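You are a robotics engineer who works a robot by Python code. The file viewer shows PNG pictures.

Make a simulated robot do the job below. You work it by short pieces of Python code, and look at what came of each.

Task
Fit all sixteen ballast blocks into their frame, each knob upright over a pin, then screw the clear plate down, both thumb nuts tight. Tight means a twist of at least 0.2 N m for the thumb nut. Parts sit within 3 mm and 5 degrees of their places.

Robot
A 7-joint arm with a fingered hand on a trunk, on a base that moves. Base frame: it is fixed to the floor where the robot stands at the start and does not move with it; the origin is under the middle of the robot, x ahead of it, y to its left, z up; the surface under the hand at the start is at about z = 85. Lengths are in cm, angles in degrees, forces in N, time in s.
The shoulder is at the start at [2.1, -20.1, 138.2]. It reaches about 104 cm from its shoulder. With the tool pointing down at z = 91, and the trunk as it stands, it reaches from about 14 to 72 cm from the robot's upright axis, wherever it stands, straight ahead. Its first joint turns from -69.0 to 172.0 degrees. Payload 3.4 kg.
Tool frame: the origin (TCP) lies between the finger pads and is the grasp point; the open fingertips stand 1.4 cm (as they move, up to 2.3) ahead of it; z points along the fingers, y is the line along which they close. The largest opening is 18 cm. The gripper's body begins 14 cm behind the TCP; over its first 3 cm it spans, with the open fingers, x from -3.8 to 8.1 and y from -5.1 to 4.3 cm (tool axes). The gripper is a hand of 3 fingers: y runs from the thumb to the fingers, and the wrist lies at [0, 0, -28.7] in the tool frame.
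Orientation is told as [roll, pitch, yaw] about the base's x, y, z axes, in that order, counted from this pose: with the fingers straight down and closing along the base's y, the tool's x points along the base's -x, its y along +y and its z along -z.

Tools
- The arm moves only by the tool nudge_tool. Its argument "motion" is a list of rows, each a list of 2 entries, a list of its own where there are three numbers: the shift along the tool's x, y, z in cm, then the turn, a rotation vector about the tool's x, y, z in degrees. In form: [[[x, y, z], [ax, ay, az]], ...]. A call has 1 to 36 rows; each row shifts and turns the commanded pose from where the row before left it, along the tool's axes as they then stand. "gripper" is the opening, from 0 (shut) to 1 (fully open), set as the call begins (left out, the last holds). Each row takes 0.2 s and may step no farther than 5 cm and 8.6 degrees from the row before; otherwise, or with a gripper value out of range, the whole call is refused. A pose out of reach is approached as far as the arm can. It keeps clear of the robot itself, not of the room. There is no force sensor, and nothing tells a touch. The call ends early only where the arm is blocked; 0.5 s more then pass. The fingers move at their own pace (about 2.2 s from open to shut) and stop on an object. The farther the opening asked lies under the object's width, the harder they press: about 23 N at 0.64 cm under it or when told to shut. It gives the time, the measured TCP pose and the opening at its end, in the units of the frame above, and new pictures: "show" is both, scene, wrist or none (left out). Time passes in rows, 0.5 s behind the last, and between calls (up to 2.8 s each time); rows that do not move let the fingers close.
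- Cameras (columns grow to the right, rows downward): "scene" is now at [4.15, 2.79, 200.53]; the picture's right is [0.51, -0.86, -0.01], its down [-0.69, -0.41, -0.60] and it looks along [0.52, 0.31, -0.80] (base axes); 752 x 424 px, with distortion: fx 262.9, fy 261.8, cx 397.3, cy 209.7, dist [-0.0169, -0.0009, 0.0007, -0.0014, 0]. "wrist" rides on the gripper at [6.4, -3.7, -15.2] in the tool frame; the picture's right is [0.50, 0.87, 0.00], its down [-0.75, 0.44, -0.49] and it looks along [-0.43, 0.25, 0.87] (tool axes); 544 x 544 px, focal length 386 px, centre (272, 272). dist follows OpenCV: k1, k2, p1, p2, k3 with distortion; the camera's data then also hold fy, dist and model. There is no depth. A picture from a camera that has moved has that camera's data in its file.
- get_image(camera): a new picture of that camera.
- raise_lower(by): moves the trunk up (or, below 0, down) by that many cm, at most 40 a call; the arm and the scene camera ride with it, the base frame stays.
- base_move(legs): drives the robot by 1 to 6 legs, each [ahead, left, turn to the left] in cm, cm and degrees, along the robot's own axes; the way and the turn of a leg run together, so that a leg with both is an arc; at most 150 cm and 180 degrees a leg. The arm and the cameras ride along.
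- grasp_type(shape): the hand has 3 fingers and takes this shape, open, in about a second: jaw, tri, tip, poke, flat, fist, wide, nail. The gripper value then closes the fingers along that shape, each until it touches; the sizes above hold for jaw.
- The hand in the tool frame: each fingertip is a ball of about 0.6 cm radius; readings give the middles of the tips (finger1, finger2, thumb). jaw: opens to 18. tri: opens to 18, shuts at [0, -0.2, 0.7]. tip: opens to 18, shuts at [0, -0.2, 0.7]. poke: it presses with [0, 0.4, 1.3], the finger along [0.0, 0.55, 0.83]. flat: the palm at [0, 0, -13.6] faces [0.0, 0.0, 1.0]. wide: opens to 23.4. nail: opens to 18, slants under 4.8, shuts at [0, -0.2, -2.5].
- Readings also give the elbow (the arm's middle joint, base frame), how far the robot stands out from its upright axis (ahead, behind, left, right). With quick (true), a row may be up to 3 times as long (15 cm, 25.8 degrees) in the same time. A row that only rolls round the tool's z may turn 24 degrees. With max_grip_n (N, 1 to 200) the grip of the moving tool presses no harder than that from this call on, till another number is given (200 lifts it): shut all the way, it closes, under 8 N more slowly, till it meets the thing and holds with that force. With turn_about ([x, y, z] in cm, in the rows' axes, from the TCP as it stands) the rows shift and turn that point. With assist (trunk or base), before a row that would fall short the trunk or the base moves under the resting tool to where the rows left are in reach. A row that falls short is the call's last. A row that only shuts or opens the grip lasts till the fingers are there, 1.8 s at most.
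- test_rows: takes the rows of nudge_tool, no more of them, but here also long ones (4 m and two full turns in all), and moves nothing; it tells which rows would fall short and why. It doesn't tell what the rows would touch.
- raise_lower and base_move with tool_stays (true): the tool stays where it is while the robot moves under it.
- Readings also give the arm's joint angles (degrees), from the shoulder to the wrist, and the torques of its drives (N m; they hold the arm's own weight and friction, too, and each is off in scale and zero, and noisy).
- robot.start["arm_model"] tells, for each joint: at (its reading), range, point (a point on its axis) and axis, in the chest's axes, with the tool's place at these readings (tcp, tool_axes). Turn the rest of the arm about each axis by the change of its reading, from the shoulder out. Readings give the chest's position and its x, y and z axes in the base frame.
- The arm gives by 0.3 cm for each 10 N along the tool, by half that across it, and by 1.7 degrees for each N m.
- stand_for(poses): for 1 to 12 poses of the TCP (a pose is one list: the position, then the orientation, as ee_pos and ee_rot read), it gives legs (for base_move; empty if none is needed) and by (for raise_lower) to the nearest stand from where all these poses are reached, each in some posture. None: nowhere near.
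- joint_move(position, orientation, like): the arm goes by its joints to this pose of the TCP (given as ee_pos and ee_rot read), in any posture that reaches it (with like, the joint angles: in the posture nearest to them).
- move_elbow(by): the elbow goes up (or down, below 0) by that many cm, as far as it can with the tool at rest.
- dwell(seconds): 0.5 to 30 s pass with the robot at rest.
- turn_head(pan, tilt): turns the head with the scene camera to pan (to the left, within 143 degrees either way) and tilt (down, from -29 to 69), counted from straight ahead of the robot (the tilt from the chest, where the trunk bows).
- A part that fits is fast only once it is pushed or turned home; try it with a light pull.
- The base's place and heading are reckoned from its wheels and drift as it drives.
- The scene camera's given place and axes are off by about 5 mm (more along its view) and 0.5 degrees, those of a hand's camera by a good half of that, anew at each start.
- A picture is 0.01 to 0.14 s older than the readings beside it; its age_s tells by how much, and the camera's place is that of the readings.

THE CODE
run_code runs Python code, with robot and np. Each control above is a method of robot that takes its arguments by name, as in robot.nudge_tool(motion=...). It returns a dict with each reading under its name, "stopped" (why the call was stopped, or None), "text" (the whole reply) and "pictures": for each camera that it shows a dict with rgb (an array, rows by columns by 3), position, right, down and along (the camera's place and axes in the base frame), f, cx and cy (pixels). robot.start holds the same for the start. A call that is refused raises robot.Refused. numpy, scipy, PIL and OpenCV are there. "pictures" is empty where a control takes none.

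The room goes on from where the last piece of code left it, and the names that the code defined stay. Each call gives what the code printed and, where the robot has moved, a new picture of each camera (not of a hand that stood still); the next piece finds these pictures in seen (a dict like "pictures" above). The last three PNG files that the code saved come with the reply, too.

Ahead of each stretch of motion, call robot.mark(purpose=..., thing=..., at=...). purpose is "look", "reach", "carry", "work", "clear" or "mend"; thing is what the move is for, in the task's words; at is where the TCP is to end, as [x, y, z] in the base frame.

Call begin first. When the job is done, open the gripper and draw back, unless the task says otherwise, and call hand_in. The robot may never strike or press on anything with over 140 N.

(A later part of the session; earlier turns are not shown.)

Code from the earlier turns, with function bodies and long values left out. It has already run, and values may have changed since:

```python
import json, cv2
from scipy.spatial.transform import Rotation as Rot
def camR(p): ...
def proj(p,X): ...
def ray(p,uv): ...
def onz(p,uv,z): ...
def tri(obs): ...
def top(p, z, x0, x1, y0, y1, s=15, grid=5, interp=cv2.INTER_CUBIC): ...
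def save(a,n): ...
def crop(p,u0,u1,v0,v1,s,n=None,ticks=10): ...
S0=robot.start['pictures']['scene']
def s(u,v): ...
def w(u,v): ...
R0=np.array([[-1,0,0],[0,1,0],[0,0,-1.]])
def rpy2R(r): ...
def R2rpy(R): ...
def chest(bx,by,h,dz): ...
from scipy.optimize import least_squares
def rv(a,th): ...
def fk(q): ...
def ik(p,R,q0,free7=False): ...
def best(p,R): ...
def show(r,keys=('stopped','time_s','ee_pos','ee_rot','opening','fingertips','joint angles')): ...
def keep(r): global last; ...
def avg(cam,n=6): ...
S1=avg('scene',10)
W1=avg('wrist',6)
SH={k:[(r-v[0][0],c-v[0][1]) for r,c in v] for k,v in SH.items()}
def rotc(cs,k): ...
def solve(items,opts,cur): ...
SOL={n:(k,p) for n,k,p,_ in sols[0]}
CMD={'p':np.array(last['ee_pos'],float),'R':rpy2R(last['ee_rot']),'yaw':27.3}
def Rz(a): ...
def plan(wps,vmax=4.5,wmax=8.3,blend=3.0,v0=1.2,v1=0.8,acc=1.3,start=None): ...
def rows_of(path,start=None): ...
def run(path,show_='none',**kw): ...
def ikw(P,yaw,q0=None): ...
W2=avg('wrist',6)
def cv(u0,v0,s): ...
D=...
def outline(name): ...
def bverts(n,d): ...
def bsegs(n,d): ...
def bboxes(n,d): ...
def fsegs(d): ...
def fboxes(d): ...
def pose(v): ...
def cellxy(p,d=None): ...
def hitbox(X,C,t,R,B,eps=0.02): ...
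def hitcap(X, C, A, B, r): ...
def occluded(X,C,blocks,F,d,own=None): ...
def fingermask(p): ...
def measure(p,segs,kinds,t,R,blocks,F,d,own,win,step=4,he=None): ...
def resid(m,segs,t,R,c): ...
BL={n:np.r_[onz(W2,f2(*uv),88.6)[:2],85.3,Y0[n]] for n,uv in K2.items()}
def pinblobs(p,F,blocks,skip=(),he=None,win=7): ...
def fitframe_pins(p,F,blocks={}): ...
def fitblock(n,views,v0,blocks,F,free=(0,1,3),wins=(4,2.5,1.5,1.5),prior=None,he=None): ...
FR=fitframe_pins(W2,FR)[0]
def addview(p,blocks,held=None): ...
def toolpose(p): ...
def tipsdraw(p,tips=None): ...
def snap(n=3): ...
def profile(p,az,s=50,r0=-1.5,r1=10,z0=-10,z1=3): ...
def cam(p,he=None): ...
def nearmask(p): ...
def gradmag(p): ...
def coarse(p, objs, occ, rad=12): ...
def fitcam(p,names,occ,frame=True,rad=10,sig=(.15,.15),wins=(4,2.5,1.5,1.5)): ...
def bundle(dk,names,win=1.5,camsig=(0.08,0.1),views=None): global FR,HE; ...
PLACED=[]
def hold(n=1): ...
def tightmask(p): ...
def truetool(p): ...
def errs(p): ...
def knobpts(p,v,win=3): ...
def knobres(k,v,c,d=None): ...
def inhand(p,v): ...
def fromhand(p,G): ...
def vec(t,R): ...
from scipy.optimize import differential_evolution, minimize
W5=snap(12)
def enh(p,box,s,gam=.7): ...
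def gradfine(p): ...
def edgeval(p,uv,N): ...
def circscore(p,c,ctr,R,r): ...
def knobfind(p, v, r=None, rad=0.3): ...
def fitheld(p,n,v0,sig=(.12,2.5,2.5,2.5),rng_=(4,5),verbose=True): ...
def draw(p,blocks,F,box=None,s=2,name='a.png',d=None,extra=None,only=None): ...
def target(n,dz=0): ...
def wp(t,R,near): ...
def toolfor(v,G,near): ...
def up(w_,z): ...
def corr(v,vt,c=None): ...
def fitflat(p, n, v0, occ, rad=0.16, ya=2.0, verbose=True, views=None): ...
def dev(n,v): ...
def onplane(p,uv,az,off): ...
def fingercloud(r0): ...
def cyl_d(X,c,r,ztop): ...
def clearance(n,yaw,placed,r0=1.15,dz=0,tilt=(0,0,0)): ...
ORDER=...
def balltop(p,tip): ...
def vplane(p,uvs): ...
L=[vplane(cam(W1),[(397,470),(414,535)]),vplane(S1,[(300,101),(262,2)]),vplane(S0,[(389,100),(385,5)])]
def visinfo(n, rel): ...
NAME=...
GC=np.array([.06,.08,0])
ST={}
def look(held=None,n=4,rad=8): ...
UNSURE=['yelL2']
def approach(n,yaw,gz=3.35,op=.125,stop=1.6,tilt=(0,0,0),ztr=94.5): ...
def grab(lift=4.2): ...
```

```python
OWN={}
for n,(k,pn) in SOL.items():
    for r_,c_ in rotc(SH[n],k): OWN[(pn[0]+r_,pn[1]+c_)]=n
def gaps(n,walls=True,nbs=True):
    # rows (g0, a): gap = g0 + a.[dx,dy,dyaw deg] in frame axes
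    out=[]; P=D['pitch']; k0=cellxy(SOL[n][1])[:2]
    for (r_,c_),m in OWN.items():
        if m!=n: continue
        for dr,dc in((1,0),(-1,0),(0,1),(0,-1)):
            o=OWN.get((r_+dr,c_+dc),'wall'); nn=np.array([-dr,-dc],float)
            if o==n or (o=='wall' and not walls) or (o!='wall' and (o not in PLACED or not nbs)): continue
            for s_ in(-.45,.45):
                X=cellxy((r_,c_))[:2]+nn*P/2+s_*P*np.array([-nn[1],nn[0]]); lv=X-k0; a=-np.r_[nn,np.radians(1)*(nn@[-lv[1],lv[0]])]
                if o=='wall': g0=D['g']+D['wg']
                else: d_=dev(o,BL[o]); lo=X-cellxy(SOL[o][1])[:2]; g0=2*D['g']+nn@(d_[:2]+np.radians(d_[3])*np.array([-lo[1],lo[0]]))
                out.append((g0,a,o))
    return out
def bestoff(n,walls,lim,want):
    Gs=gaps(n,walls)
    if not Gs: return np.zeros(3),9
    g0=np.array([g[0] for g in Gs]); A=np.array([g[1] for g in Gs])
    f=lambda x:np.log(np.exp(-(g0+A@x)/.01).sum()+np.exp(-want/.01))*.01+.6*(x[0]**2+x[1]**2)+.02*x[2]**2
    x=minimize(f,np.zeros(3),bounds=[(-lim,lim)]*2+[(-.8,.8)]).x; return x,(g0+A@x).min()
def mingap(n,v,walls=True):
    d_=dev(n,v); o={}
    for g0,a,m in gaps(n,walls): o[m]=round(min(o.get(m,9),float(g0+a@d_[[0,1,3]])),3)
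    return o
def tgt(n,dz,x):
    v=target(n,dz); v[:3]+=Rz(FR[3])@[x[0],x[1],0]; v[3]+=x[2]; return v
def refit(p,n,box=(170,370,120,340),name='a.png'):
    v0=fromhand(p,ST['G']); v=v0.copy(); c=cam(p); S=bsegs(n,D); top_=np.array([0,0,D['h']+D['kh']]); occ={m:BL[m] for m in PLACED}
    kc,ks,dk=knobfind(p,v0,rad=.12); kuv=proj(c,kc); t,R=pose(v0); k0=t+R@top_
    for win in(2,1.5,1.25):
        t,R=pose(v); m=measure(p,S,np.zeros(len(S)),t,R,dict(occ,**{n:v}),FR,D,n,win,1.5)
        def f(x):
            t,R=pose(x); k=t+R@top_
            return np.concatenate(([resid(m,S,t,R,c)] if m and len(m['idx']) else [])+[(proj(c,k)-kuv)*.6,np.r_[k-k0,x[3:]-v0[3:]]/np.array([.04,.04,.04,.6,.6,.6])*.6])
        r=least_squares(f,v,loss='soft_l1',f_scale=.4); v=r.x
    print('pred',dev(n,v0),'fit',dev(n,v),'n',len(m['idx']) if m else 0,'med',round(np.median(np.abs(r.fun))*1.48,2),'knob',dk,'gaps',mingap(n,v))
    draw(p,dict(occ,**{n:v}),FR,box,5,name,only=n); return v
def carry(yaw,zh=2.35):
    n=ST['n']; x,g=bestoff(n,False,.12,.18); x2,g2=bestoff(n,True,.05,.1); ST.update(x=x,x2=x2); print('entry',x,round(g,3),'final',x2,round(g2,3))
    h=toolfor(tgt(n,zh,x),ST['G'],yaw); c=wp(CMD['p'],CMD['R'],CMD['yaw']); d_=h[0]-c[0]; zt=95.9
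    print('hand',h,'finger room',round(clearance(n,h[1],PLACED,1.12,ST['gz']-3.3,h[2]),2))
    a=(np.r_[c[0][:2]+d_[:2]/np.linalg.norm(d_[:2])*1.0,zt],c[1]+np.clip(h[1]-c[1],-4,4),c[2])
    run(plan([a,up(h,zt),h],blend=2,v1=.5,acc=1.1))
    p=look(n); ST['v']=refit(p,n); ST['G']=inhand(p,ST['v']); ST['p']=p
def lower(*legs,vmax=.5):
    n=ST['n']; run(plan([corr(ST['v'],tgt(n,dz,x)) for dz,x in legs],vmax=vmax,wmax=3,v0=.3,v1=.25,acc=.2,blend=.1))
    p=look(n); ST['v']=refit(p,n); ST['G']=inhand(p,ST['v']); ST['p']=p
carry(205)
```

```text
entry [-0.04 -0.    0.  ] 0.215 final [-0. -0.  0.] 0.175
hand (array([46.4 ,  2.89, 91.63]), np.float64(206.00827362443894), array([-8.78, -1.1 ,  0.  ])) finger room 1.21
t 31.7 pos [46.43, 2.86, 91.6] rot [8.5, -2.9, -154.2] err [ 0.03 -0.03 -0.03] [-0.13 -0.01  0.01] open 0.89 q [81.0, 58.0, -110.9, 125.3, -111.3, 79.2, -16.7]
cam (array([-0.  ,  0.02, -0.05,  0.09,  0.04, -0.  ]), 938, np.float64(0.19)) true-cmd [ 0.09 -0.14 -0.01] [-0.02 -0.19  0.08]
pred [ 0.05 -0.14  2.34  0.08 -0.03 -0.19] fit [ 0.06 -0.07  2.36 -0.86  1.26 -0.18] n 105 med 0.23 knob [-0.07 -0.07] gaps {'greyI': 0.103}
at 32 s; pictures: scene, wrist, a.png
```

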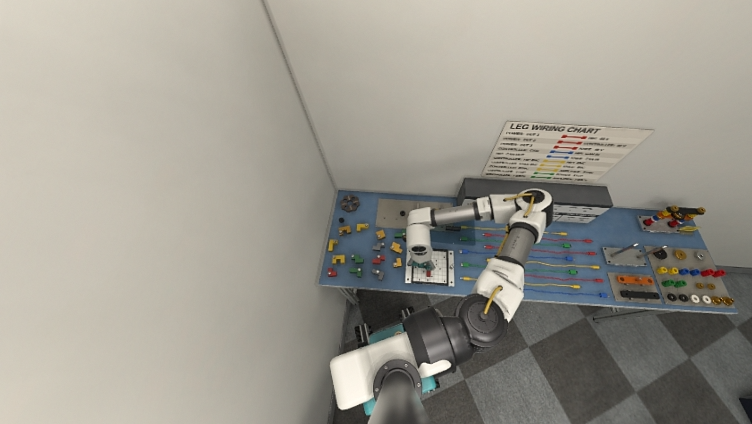

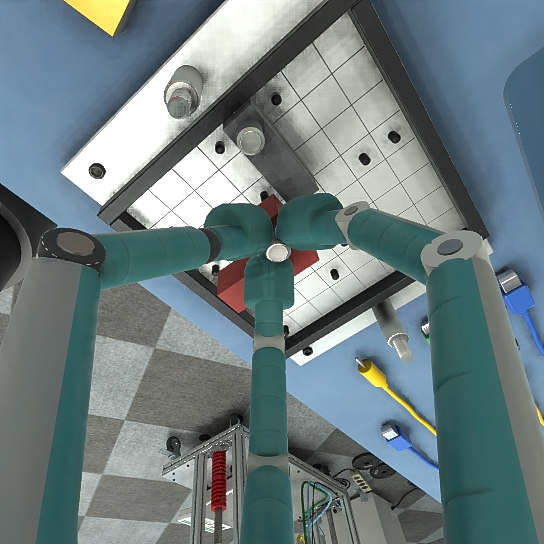

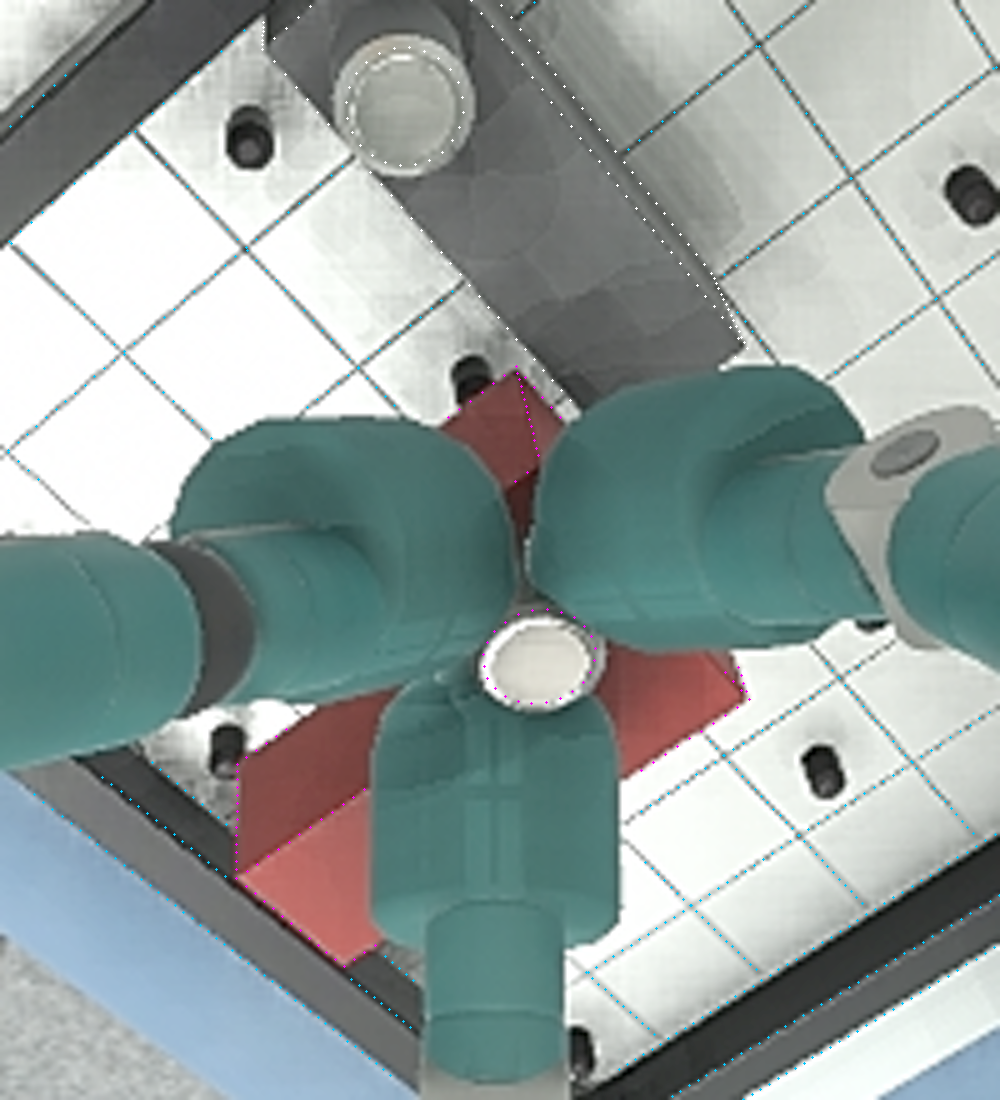

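```python
lower((1.9,ST['x']),(.75,ST['x2']))
```

```text
t 33.3 pos [46.29, 2.98, 90.04] rot [9.5, -3.8, -153.2] err [-0.05 -0.05  0.03] [-0.17  0.19  0.2 ] open 0.86 q [79.4, 55.8, -111.4, 123.3, -112.2, 79.1, -16.8]
cam (array([-0.07,  0.03, -0.11,  0.09,  0.03,  0.  ]), 957, np.float64(0.21)) true-cmd [ 0.02 -0.1   0.1 ] [-0.04 -0.11  0.2 ]
pred [-0.07  0.04  0.86  0.12 -0.01  0.08] fit [-0.06  0.02  0.85 -0.01 -0.56 -0.17] n 102 med 0.15 knob [-0.08 -0.01] gaps {'greyI': 0.234}
at 33 s; pictures: scene, wrist, a.png
```

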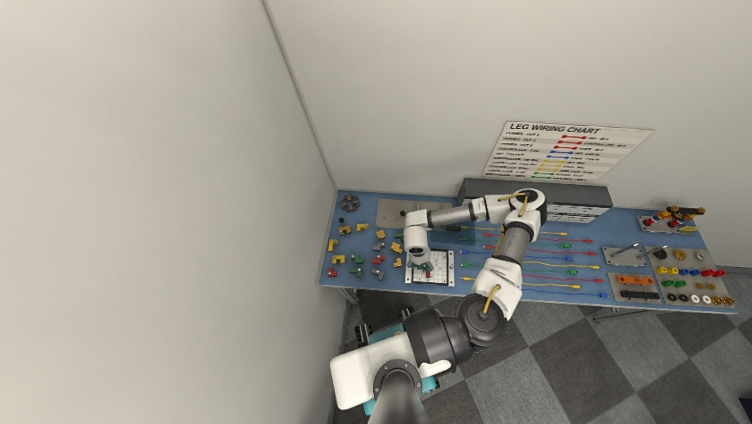

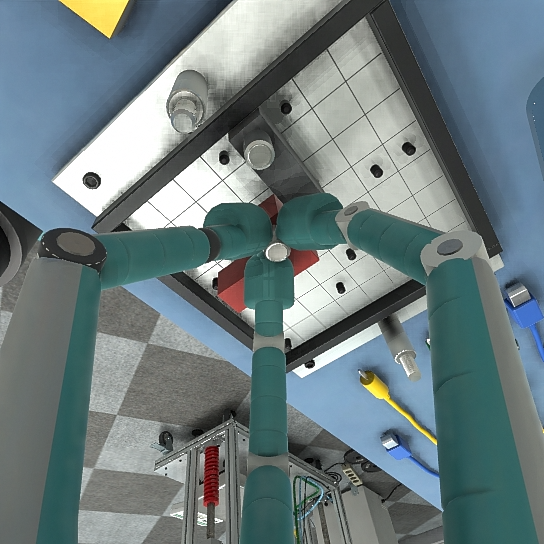

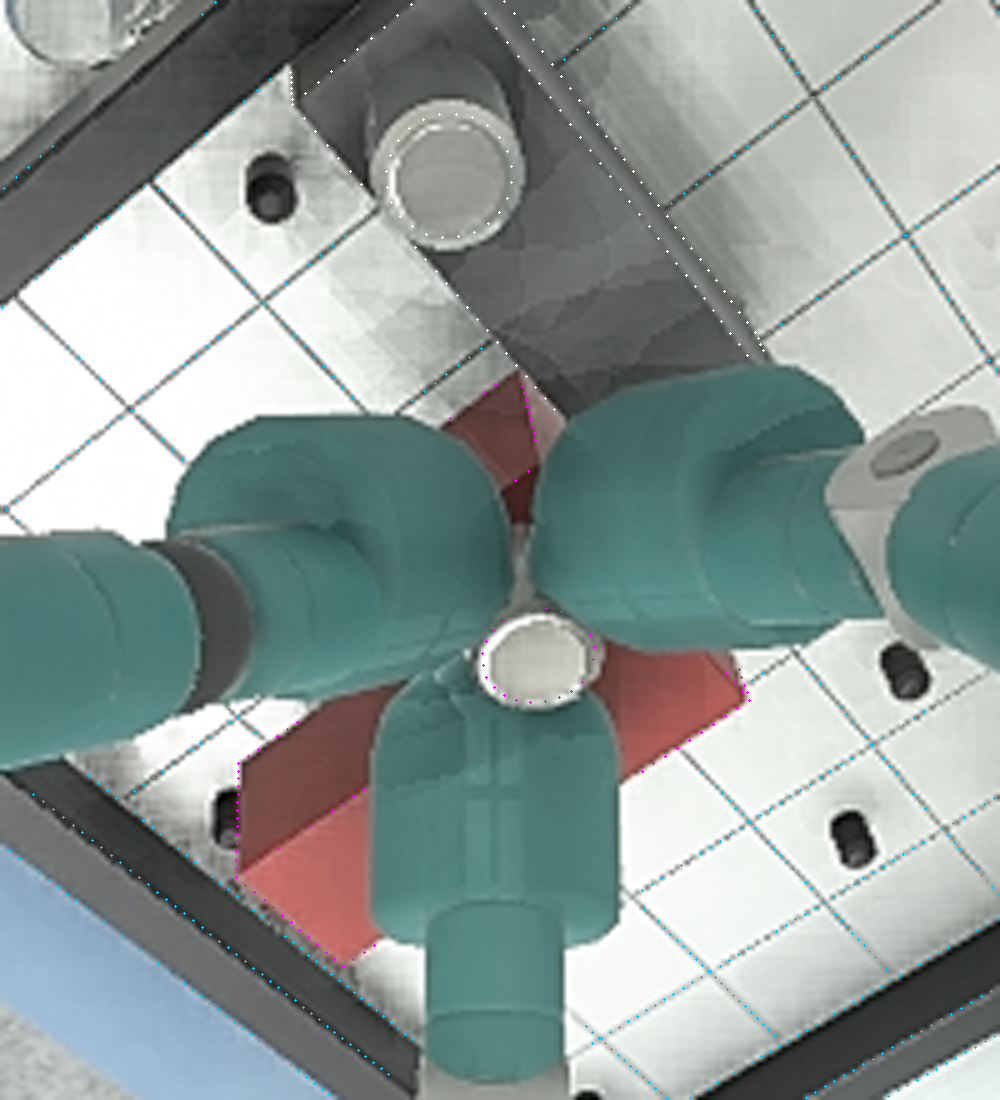

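```python
def lower(*legs,vmax=.5,flat=.8):
    n=ST['n']; v=ST['v'].copy()
    if np.hypot(*v[4:])<flat: v[4:]=0
    run(plan([corr(v,tgt(n,dz,x)) for dz,x in legs],vmax=vmax,wmax=3,v0=.3,v1=.25,acc=.2,blend=.1))
    p=look(n); ST['v']=refit(p,n); ST['G']=inhand(p,ST['v']); ST['p']=p
def release(op=.125):
    n=ST['n']; robot.mark(purpose='clear',thing='ballast block (%s)'%NAME[n],at=CMD['p'].round(2).tolist())
    run(hold(),gripper=op); v=ST['v'][:4].copy(); v[2]=FR[2]; BL[n]=v; ST.pop('G'); PLACED.append(n); UNSURE.append(n)
    p=look(); UNSURE.remove(n); v,k=fitflat(p,n,v,BL,rad=.14,ya=1.5); BL[n]=v; print('placed',dev(n,v),k,mingap(n,v)); ST['p']=p; FV.append(p)
    draw(p,{m:BL[m] for m in PLACED},FR,(150,390,110,350),5,'b.png',only=n)
FV=[]
lower((0.02,[.02,0,0]))
if dev('redL',ST['v'])[2]<.15: release()
```

```text
t 34.6 pos [46.4, 3.07, 89.18] rot [9.5, -3.8, -153.2] err [-0.02  0.06  0.01] [-0.17  0.19  0.2 ] open 0.84 q [78.5, 55.3, -111.6, 122.4, -113.0, 78.5, -16.9]
cam (array([-0.01, -0.04,  0.  ,  0.07,  0.06,  0.11]), 969, np.float64(0.2)) true-cmd [ 0.01 -0.03  0.09] [-0.03 -0.09  0.21]
pred [ 0.01  0.07  0.01  0.01 -0.56 -0.15] fit [ 0.04  0.06  0.03  0.92 -0.87 -0.46] n 88 med 0.15 knob [-0.07 -0.05] gaps {'greyI': 0.126}
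t 35.8 pos [46.42, 3.1, 89.16] rot [9.5, -3.8, -153.2] err [ 0.    0.09 -0.01] [-0.17  0.19  0.2 ] open 2.34 q [78.5, 55.2, -111.6, 122.3, -112.9, 78.5, -16.9]
cam (array([-0.01, -0.04,  0.01,  0.07,  0.07,  0.12]), 938, np.float64(0.21)) true-cmd [0.03 0.   0.08] [-0.08 -0.08  0.2 ]
placed [0.04 0.04 0.   0.62] 143 {'greyI': 0.131}
at 36 s; pictures: scene, wrist, a.png, b.png
```

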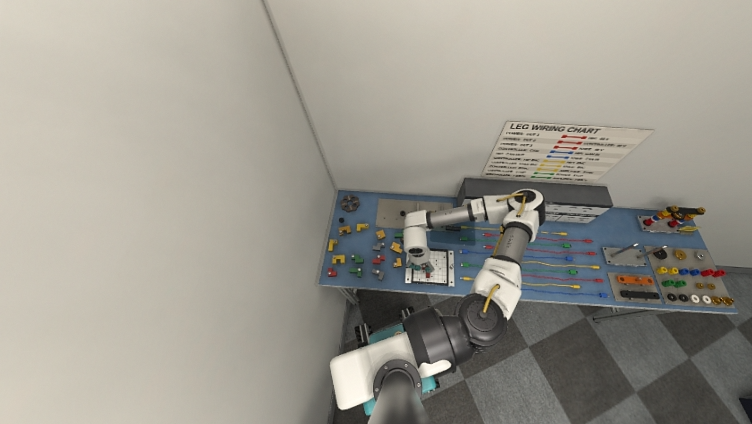

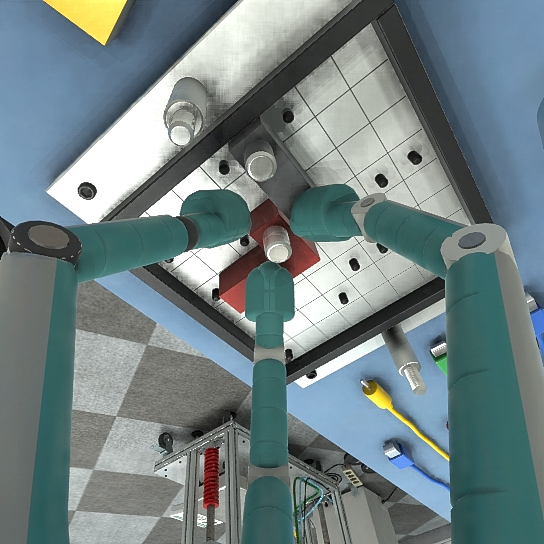

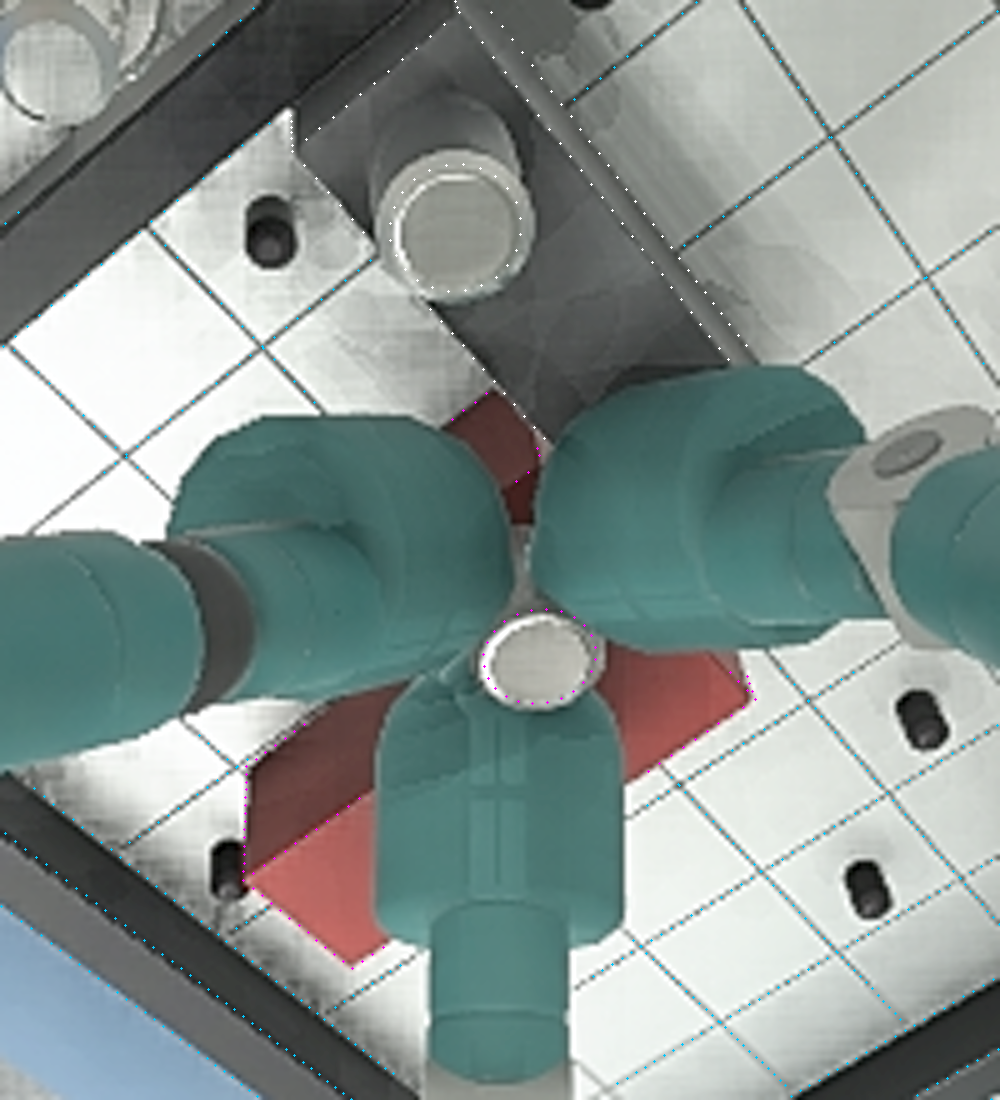

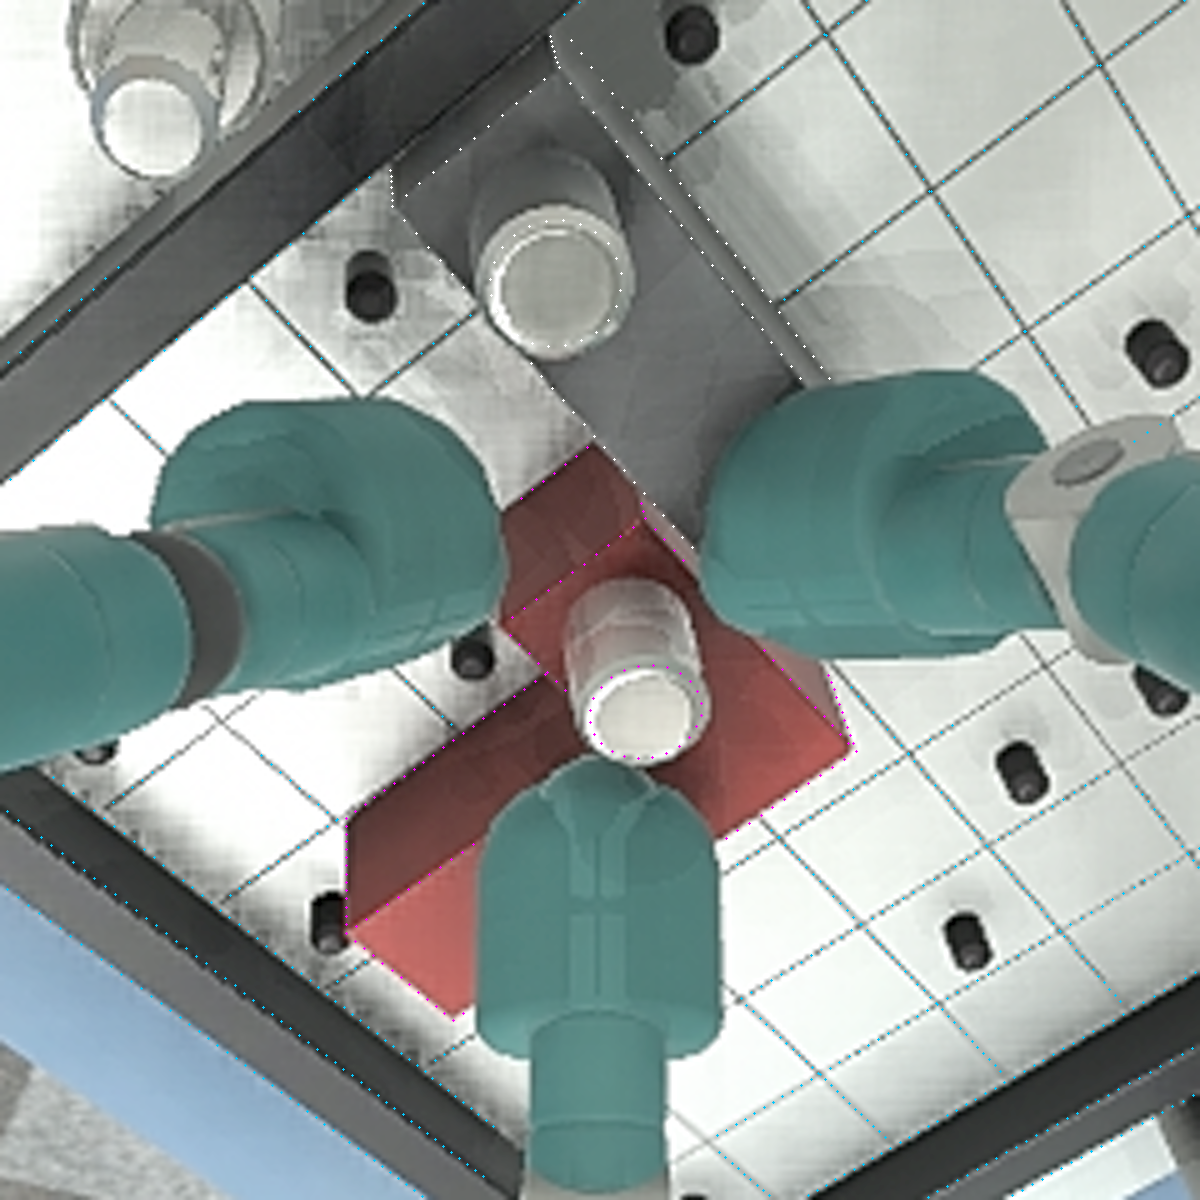

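```python
def grab(lift=4.2,F=11):
    n=ST['n']; c=wp(CMD['p'],CMD['R'],CMD['yaw'])
    run(plan([(c[0]+ST['d'],)+c[1:]],vmax=1,v0=.7,v1=.5))
    r=run(hold(),gripper=0.,max_grip_n=F); print(r['fingertips'])
    robot.mark(purpose='carry',thing='ballast block (%s)'%NAME[n],at=(target(n)[:3]+[0,0,ST['gz']]).round(2).tolist())
    c=wp(CMD['p'],CMD['R'],CMD['yaw']); r=run(plan([(c[0]+[0,0,lift],)+c[1:]],v0=.7)); print(r['fingertips'])
    p=look(n); t,R=truetool(p); v0=np.r_[t+R@(GC+[0,0,.5])-[0,0,ST['gz']-.5],BL[n][3]]
    v=fitheld(p,n,v0,sig=(.12,3,4,4),rng_=(4,7.5)); ST['G']=G=inhand(p,v); ST['p']=p; print('grip centre',G[0]+G[1]@[0,0,ST['gz']-.5])
    draw(p,{n:v},FR,(170,370,120,340),5,'b.png')
approach('greenZ',173)
if np.abs(ST['d'][:2]).max()<.3: grab()
```

```text
t 39.0 pos [46.19, 34.39, 90.18] rot [0.1, -0.1, 173.2] err [-0.01 -0.08  0.05] [-0.09  0.11  0.2 ] open 2.29 q [74.9, 18.0, -98.4, 89.7, -104.8, 77.3, 18.7]
cam (array([-0.02, -0.12, -0.08, -0.32, -0.18,  0.1 ]), 349, np.float64(0.35)) true-cmd [0.04 0.09 0.04] [-0.13  0.21  0.01]
block moved by [ 0.04 -0.04  0.   -0.08] 168
to go [ 0.01 -0.13 -1.64]
t 40.2 pos [46.13, 34.25, 88.47] rot [0.1, -0.1, 173.2] err [-0.07 -0.1  -0.02] [-0.09  0.11  0.2 ] open 2.29 q [73.6, 17.8, -99.1, 88.7, -105.9, 76.1, 18.4]
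t 41.4 pos [46.14, 34.28, 88.43] rot [0.1, -0.1, 173.2] err [-0.06 -0.07 -0.06] [-0.09  0.11  0.2 ] open 0.92 q [73.6, 17.8, -99.1, 88.7, -105.9, 76.1, 18.3]
[[0.98, 0.56, 0.71], [-0.88, 0.52, 0.67], [0.03, -0.81, 0.57]]
t 42.7 pos [46.03, 34.29, 92.64] rot [0.0, -0.1, 173.2] err [-0.17 -0.06 -0.05] [0.01 0.1  0.2 ] open 0.88 q [76.8, 18.6, -97.8, 91.9, -103.3, 78.7, 19.7]
[[1.01, 0.59, 0.69], [-0.88, 0.52, 0.67], [-0.02, -0.71, 0.55]]
cam (array([-0.02, -0.07, -0.15, -0.23, -0.21,  0.06]), 316, np.float64(0.34)) true-cmd [-0.17  0.08  0.11] [ 0.05  0.2  -0.04]
held [46.22 34.63 89.51 13.13  8.81 -0.95] sd [0.02 0.03 0.06 0.16 0.36 0.31] n 88 med 0.21 knob 8.6 search [46.21 34.56 89.4  12.74  8.05 -1.65] [234, 232, 232, 232, 231]
grip centre [0.17 0.22 0.48]
at 43 s; pictures: scene, wrist, a.png, b.png
```

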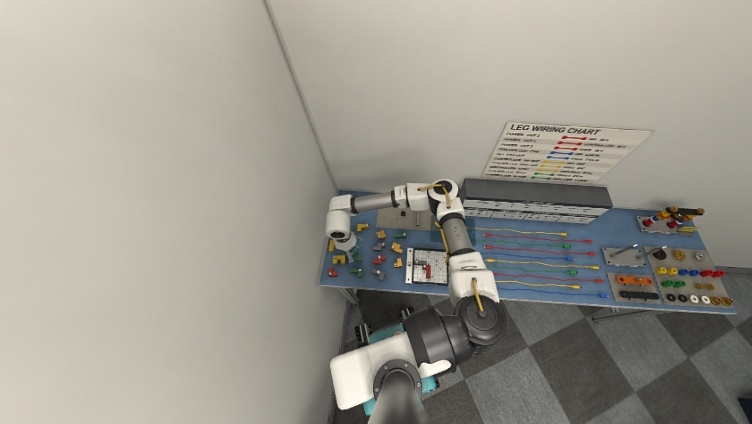

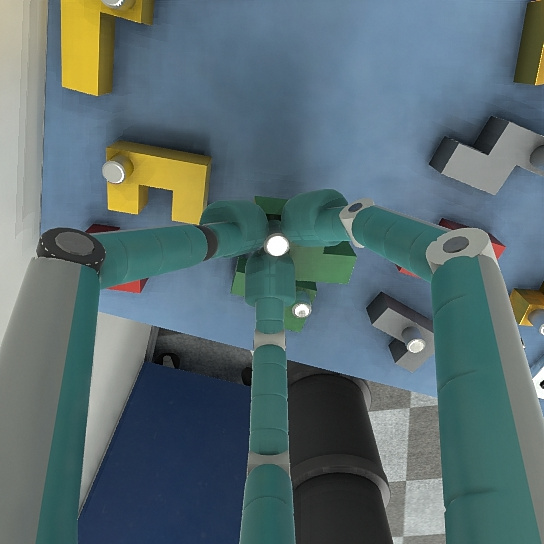

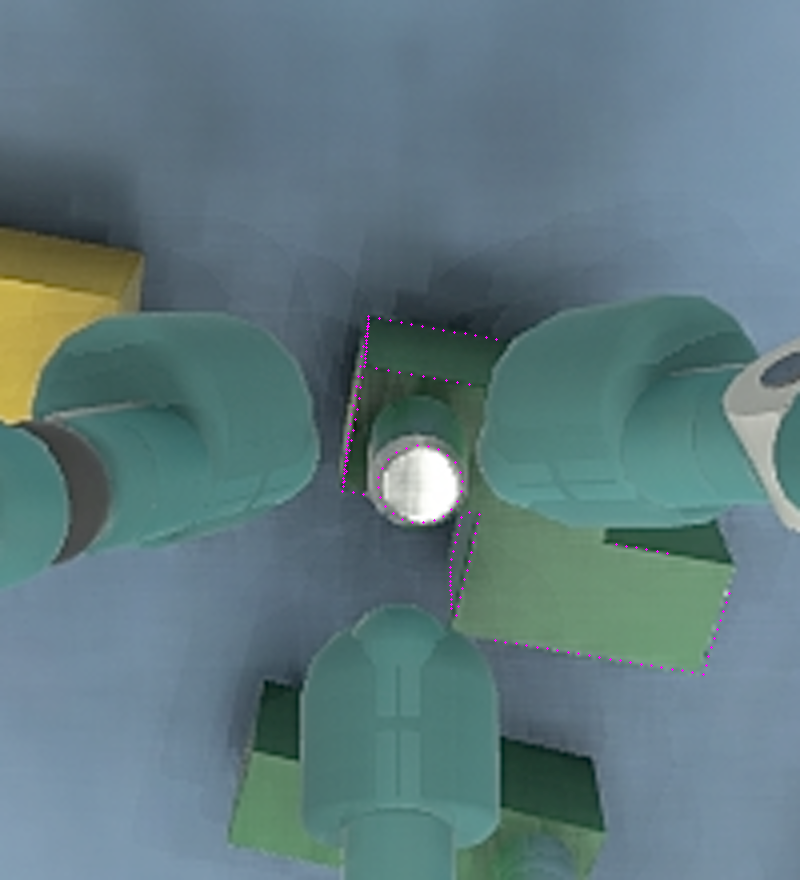

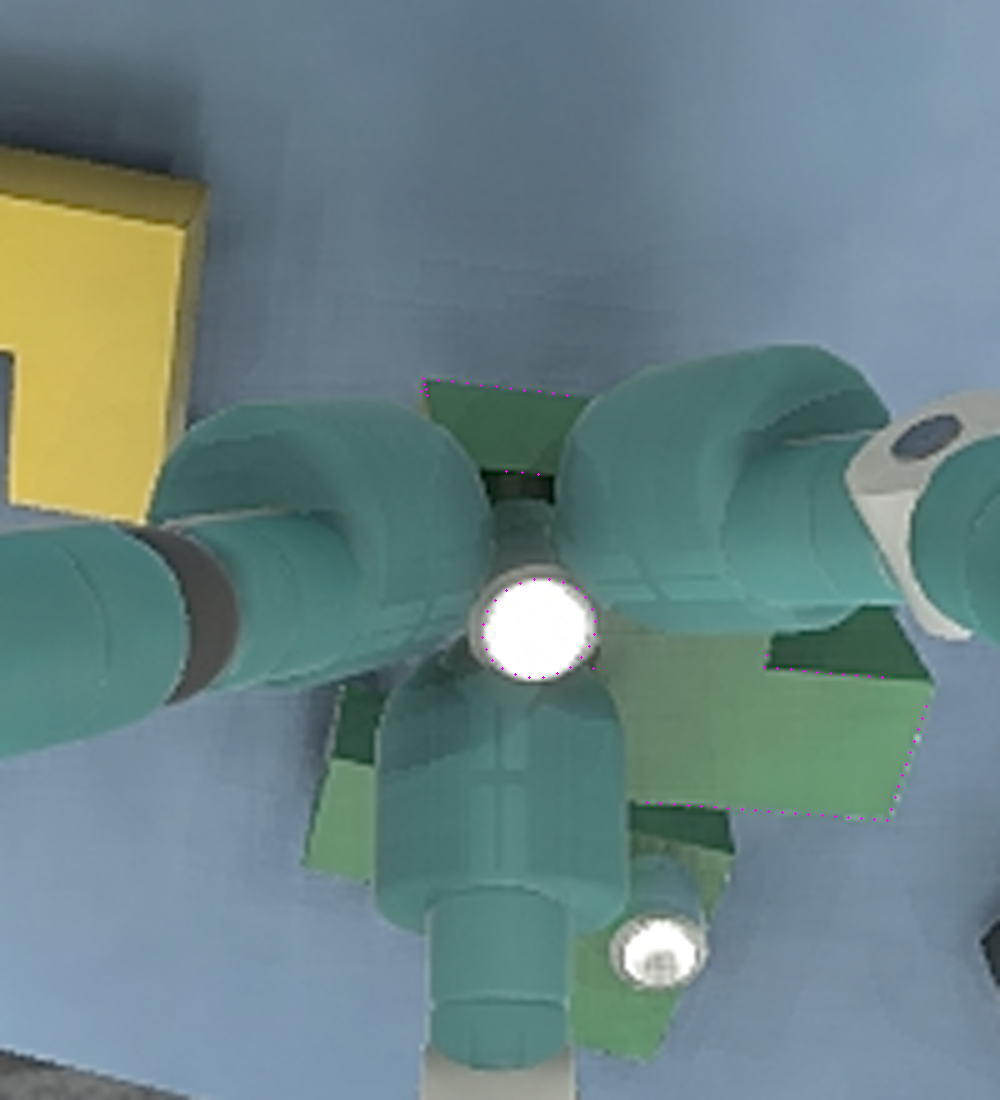

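```python
p=ST['p']; hsv=cv2.cvtColor(p['rgb'],cv2.COLOR_RGB2HSV)
print([hsv[v,u].tolist() for u,v in [(342,250),(270,205),(320,270),(320,205),(230,215),(255,270),(285,285),(260,235),(330,237),(290,205)]])
def tightmask(p):
    hsv=cv2.cvtColor(cv2.GaussianBlur(p['rgb'],(0,0),.8),cv2.COLOR_RGB2HSV); h0=np.median(hsv[268:292,258:282,0]) if p['read']['opening']<3 else 88
    m=((hsv[...,0]>=h0-4)&(hsv[...,0]<=h0+7)&(hsv[...,1]>60)).astype(np.uint8)
    m=cv2.morphologyEx(m,cv2.MORPH_OPEN,np.ones((4,4),np.uint8))
    n,lab,stt,_=cv2.connectedComponentsWithStats(m); m=np.isin(lab,[i for i in range(1,n) if stt[i,4]>400]).astype(np.uint8)
    m=cv2.morphologyEx(m,cv2.MORPH_CLOSE,np.ones((5,5),np.uint8)); m=cv2.dilate(m,cv2.getStructuringElement(cv2.MORPH_ELLIPSE,(7,7)))
    if p['read']['opening']<4:
        cv2.fillPoly(m,[np.array([(0,250),(15,215),(100,222),(102,300),(88,544),(0,544)]),np.array([(330,205),(360,190),(425,225),(505,220),(544,330),(544,544),(432,544),(420,280),(340,252)]),np.array([(249,330),(292,330),(300,544),(240,544)]),np.array([(175,216),(218,216),(218,260),(175,260)])],1)
    p['mask']=m>0
tightmask(p); n='greenZ'
v=fitheld(p,n,fromhand(p,ST['G']),rng_=(2,2.5)); ST['G']=inhand(p,v)
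o=draw(p,{n:v},FR,(170,370,120,340),5,None); mk=cv2.resize(p['mask'][120:340,170:370].astype(np.uint8),None,fx=5,fy=5,interpolation=0); o[mk>0]//=2; save(o,'a.png')
for y in (155,160,165,170,175):
    h=toolfor(target(n),ST['G'],165); print(h,clearance(n,h[1],PLACED,1.12,.05,h[2]),clearance(n,h[1],PLACED,1.5,.05,h[2])); break
```

```text
[[74, 122, 65], [72, 122, 67], [65, 88, 122], [87, 108, 85], [86, 113, 70], [87, 118, 67], [87, 114, 96], [87, 107, 88], [88, 119, 129], [86, 111, 85]]
held [46.23 34.63 89.52 13.14  8.83 -1.01] sd [0.02 0.02 0.06 0.16 0.35 0.29] n 92 med 0.21 knob 8.8 search [46.23 34.62 89.55 12.75  8.66 -1.09] [259, 258, 256, 256, 255]
(array([48.42,  1.14, 89.25]), np.float64(164.5820790734694), array([-8.51,  2.47,  0.  ])) 0.22924771558141854 0.32187568810804706
at 43 s; pictures: a.png
```

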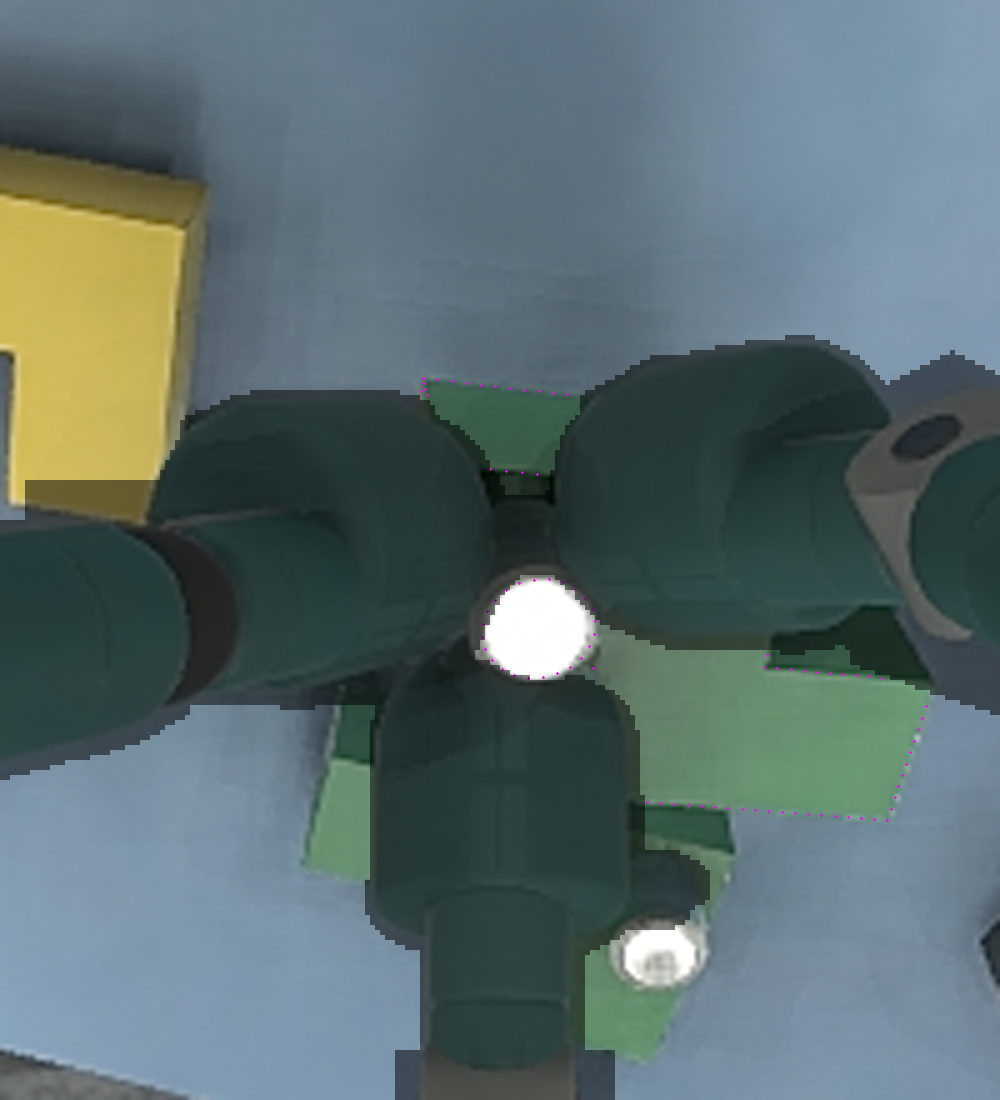

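```python
def tightmask(p):
    hsv=cv2.cvtColor(cv2.GaussianBlur(p['rgb'],(0,0),.8),cv2.COLOR_RGB2HSV); op=p['read']['opening']; h0=np.median(hsv[272:292,258:282,0]) if op<3 else 88
    m=((hsv[...,0]>=h0-4)&(hsv[...,0]<=h0+7)&(hsv[...,1]>60)).astype(np.uint8)
    m=cv2.morphologyEx(m,cv2.MORPH_OPEN,np.ones((4,4),np.uint8))
    n,lab,stt,_=cv2.connectedComponentsWithStats(m); m=np.isin(lab,[i for i in range(1,n) if stt[i,4]>400]).astype(np.uint8)
    m=cv2.morphologyEx(m,cv2.MORPH_CLOSE,np.ones((5,5),np.uint8)); m=cv2.dilate(m,cv2.getStructuringElement(cv2.MORPH_ELLIPSE,(7,7)))
    if op<4:
        a=np.array([11,-5])*np.clip((op-.95)/1.3,0,2.5); b=a*[-1.4,1.2]
        cv2.fillPoly(m,[x.astype(np.int32) for x in [np.array([(0,250),(15,215),(100,222),(105,300),(92,544),(0,544)]),np.array([(334,215),(345,202),(364,196),(425,228),(505,222),(544,330),(544,544),(425,544),(420,280),(352,250)])+a*[[1],[1],[1],[0],[0],[0],[0],[0],[0],[1]],np.array([(251,330),(289,330),(300,544),(240,544)]),np.array([(194,221),(220,221),(220,262),(194,262)])+b]],1)
    p['mask']=m>0
carry(165)
```

```text
entry [ 0.12 -0.05  0.21] 0.152 final [ 0.05 -0.    0.18] 0.082
hand (array([48.54,  1.1 , 91.6 ]), np.float64(164.78785795574737), array([-8.52,  2.44,  0.  ])) finger room 0.24
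t 45.7 pos [48.7, 0.98, 91.66] rot [8.9, -0.1, 164.8] err [ 0.16 -0.12  0.06] [-0.04 -0.01  0.02] open 0.81 q [77.4, 63.3, -105.6, 120.9, -107.6, 79.1, 13.9]
cam (array([ 0.05, -0.06, -0.11,  0.11, -0.15,  0.03]), 1084, np.float64(0.24)) true-cmd [ 0.12 -0.15  0.1 ] [-0.04 -0.2  -0.06]
pred [ 0.23 -0.21  2.45  0.15 -0.04 -0.2 ] fit [ 0.38 -0.13  2.63  1.25 -0.17 -0.03] n 55 med 0.44 knob [ 0.06 -0.03] gaps {'redL': 0.295, 'greyI': 0.261}
at 46 s; pictures: scene, wrist, a.png
```

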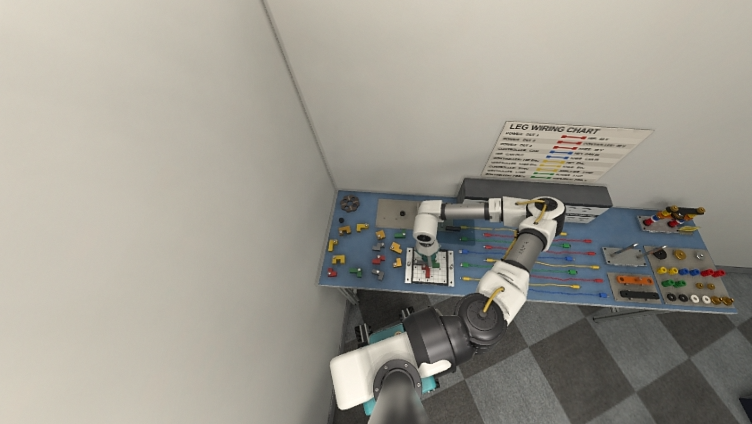

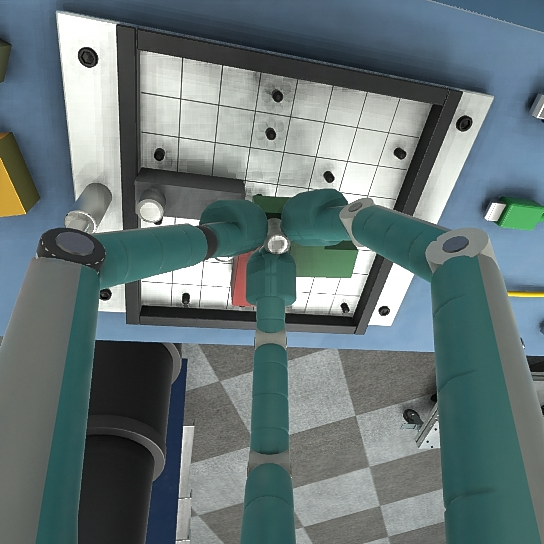

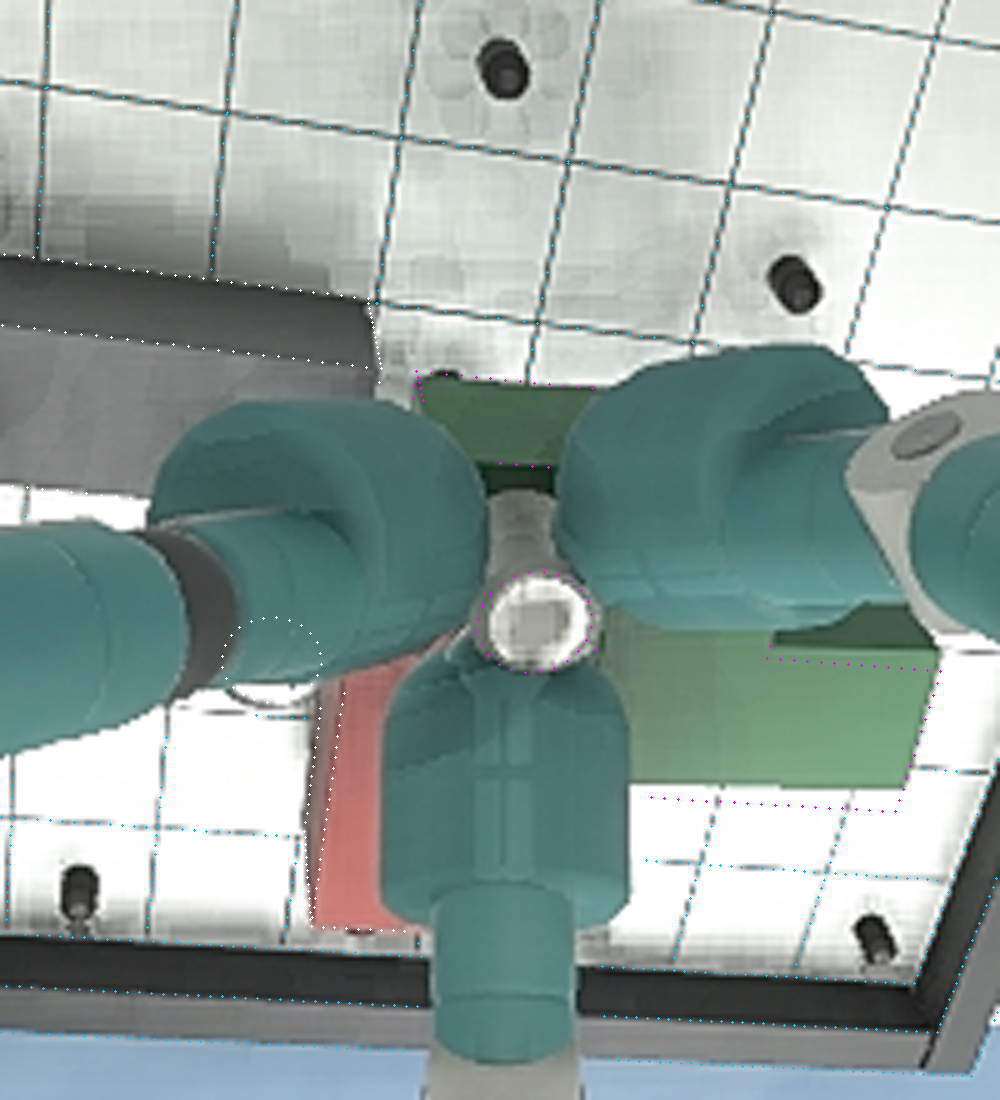

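```python
p=ST['p']; n='greenZ'
def search(p,n,v0,rng_=(5,5),name='a.png'):
    v=fitheld(p,n,v0,sig=(.06,4,3,3),rng_=rng_); ST['v']=v; ST['G']=G=inhand(p,v); print('dev',dev(n,v),mingap(n,v),'grip centre',G[0]+G[1]@[0,0,ST['gz']-.5])
    draw(p,dict({m:BL[m] for m in PLACED},**{n:v}),FR,(170,370,120,340),5,name,only=n)
v0=tgt(n,2.45,[.23,-.21,0]); search(p,n,v0,(7,5))
print(last['fingertips'])
```

```text
held [48.82  0.66 88.38  8.05  0.99 -0.2 ] sd [0.02 0.02 0.05 0.21 0.42 0.3 ] n 92 med 0.31 knob 7.2 search [48.89  0.69 88.47  6.72  1.46 -0.93] [334, 330, 330, 322, 321]
dev [ 0.29 -0.18  2.41  3.27  0.99 -0.2 ] {'redL': 0.293, 'greyI': 0.287} grip centre [0.23 0.21 0.51]
[[1.01, 0.59, 0.69], [-0.71, 0.49, 0.7], [-0.02, -0.71, 0.55]]
at 46 s; pictures: a.png
```

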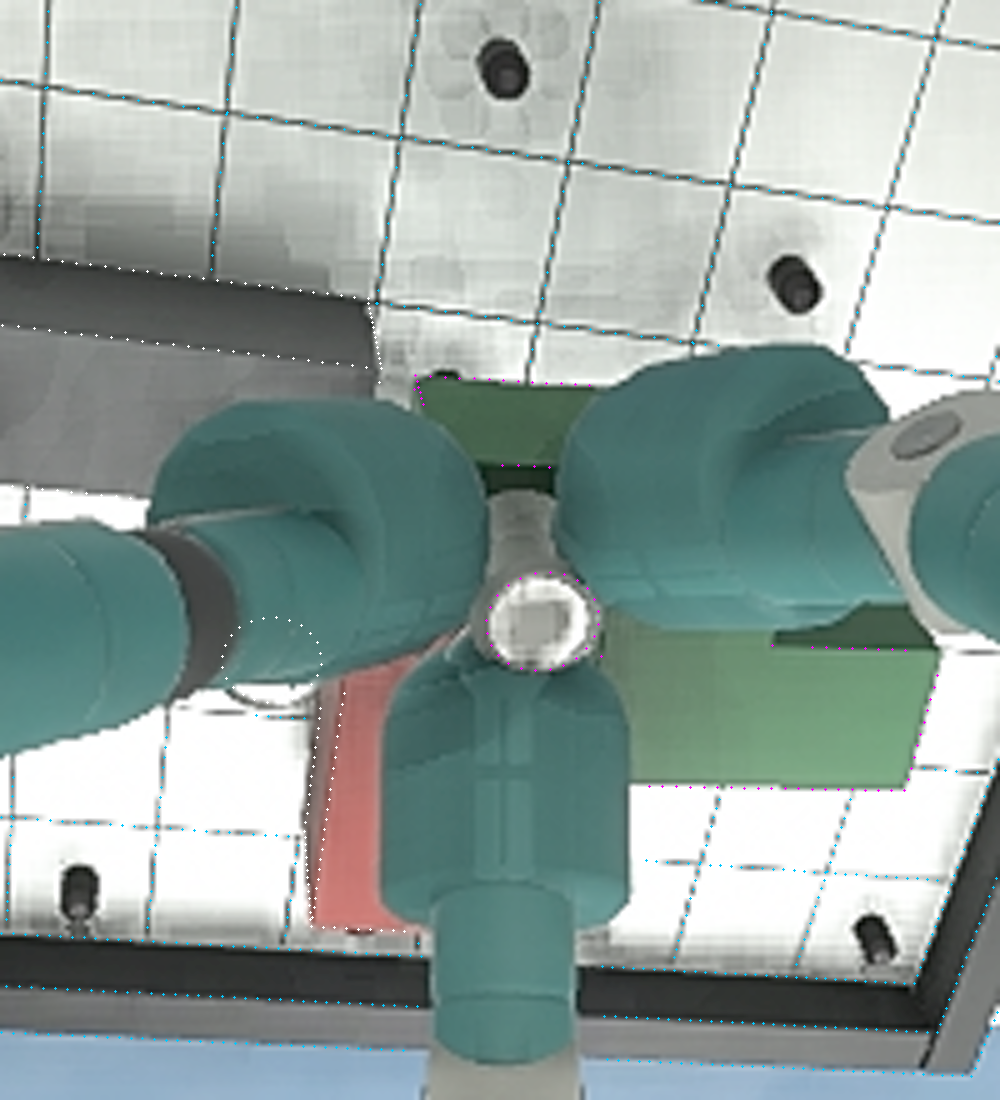

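```python
def refit(p,n,rng_=(2,2.5)):
    v0=fromhand(p,ST['G']); print('pred',dev(n,v0)); search(p,n,v0,rng_); return ST['v']
lower((2.1,[.16,-.09,0]),(.8,[.07,-.03,0]))
```

```text
t 47.3 pos [48.33, 1.3, 89.99] rot [9.8, -0.1, 161.6] err [-0.02 -0.    0.  ] [0.08 0.02 0.09] open 0.81 q [75.4, 61.3, -105.7, 118.8, -108.1, 78.6, 17.4]
cam (array([-0.01,  0.  , -0.01,  0.16, -0.11,  0.01]), 1160, np.float64(0.25)) true-cmd [-0.02 -0.05  0.05] [-0.08 -0.1   0.02]
pred [-0.05  0.09  0.75  0.08 -0.03  0.1 ]
held [48.48  0.9  86.68  6.42  0.12 -0.02] sd [0.02 0.03 0.05 0.17 0.34 0.41] n 91 med 0.51 knob 7.6 search [48.54  0.87 86.74  5.77 -0.57 -1.13] [298, 296, 293, 293, 293]
dev [-0.03  0.08  0.71  1.65  0.12 -0.02] {'redL': -0.001, 'greyI': 0.044} grip centre [0.25 0.21 0.55]
at 47 s; pictures: scene, wrist, a.png
```

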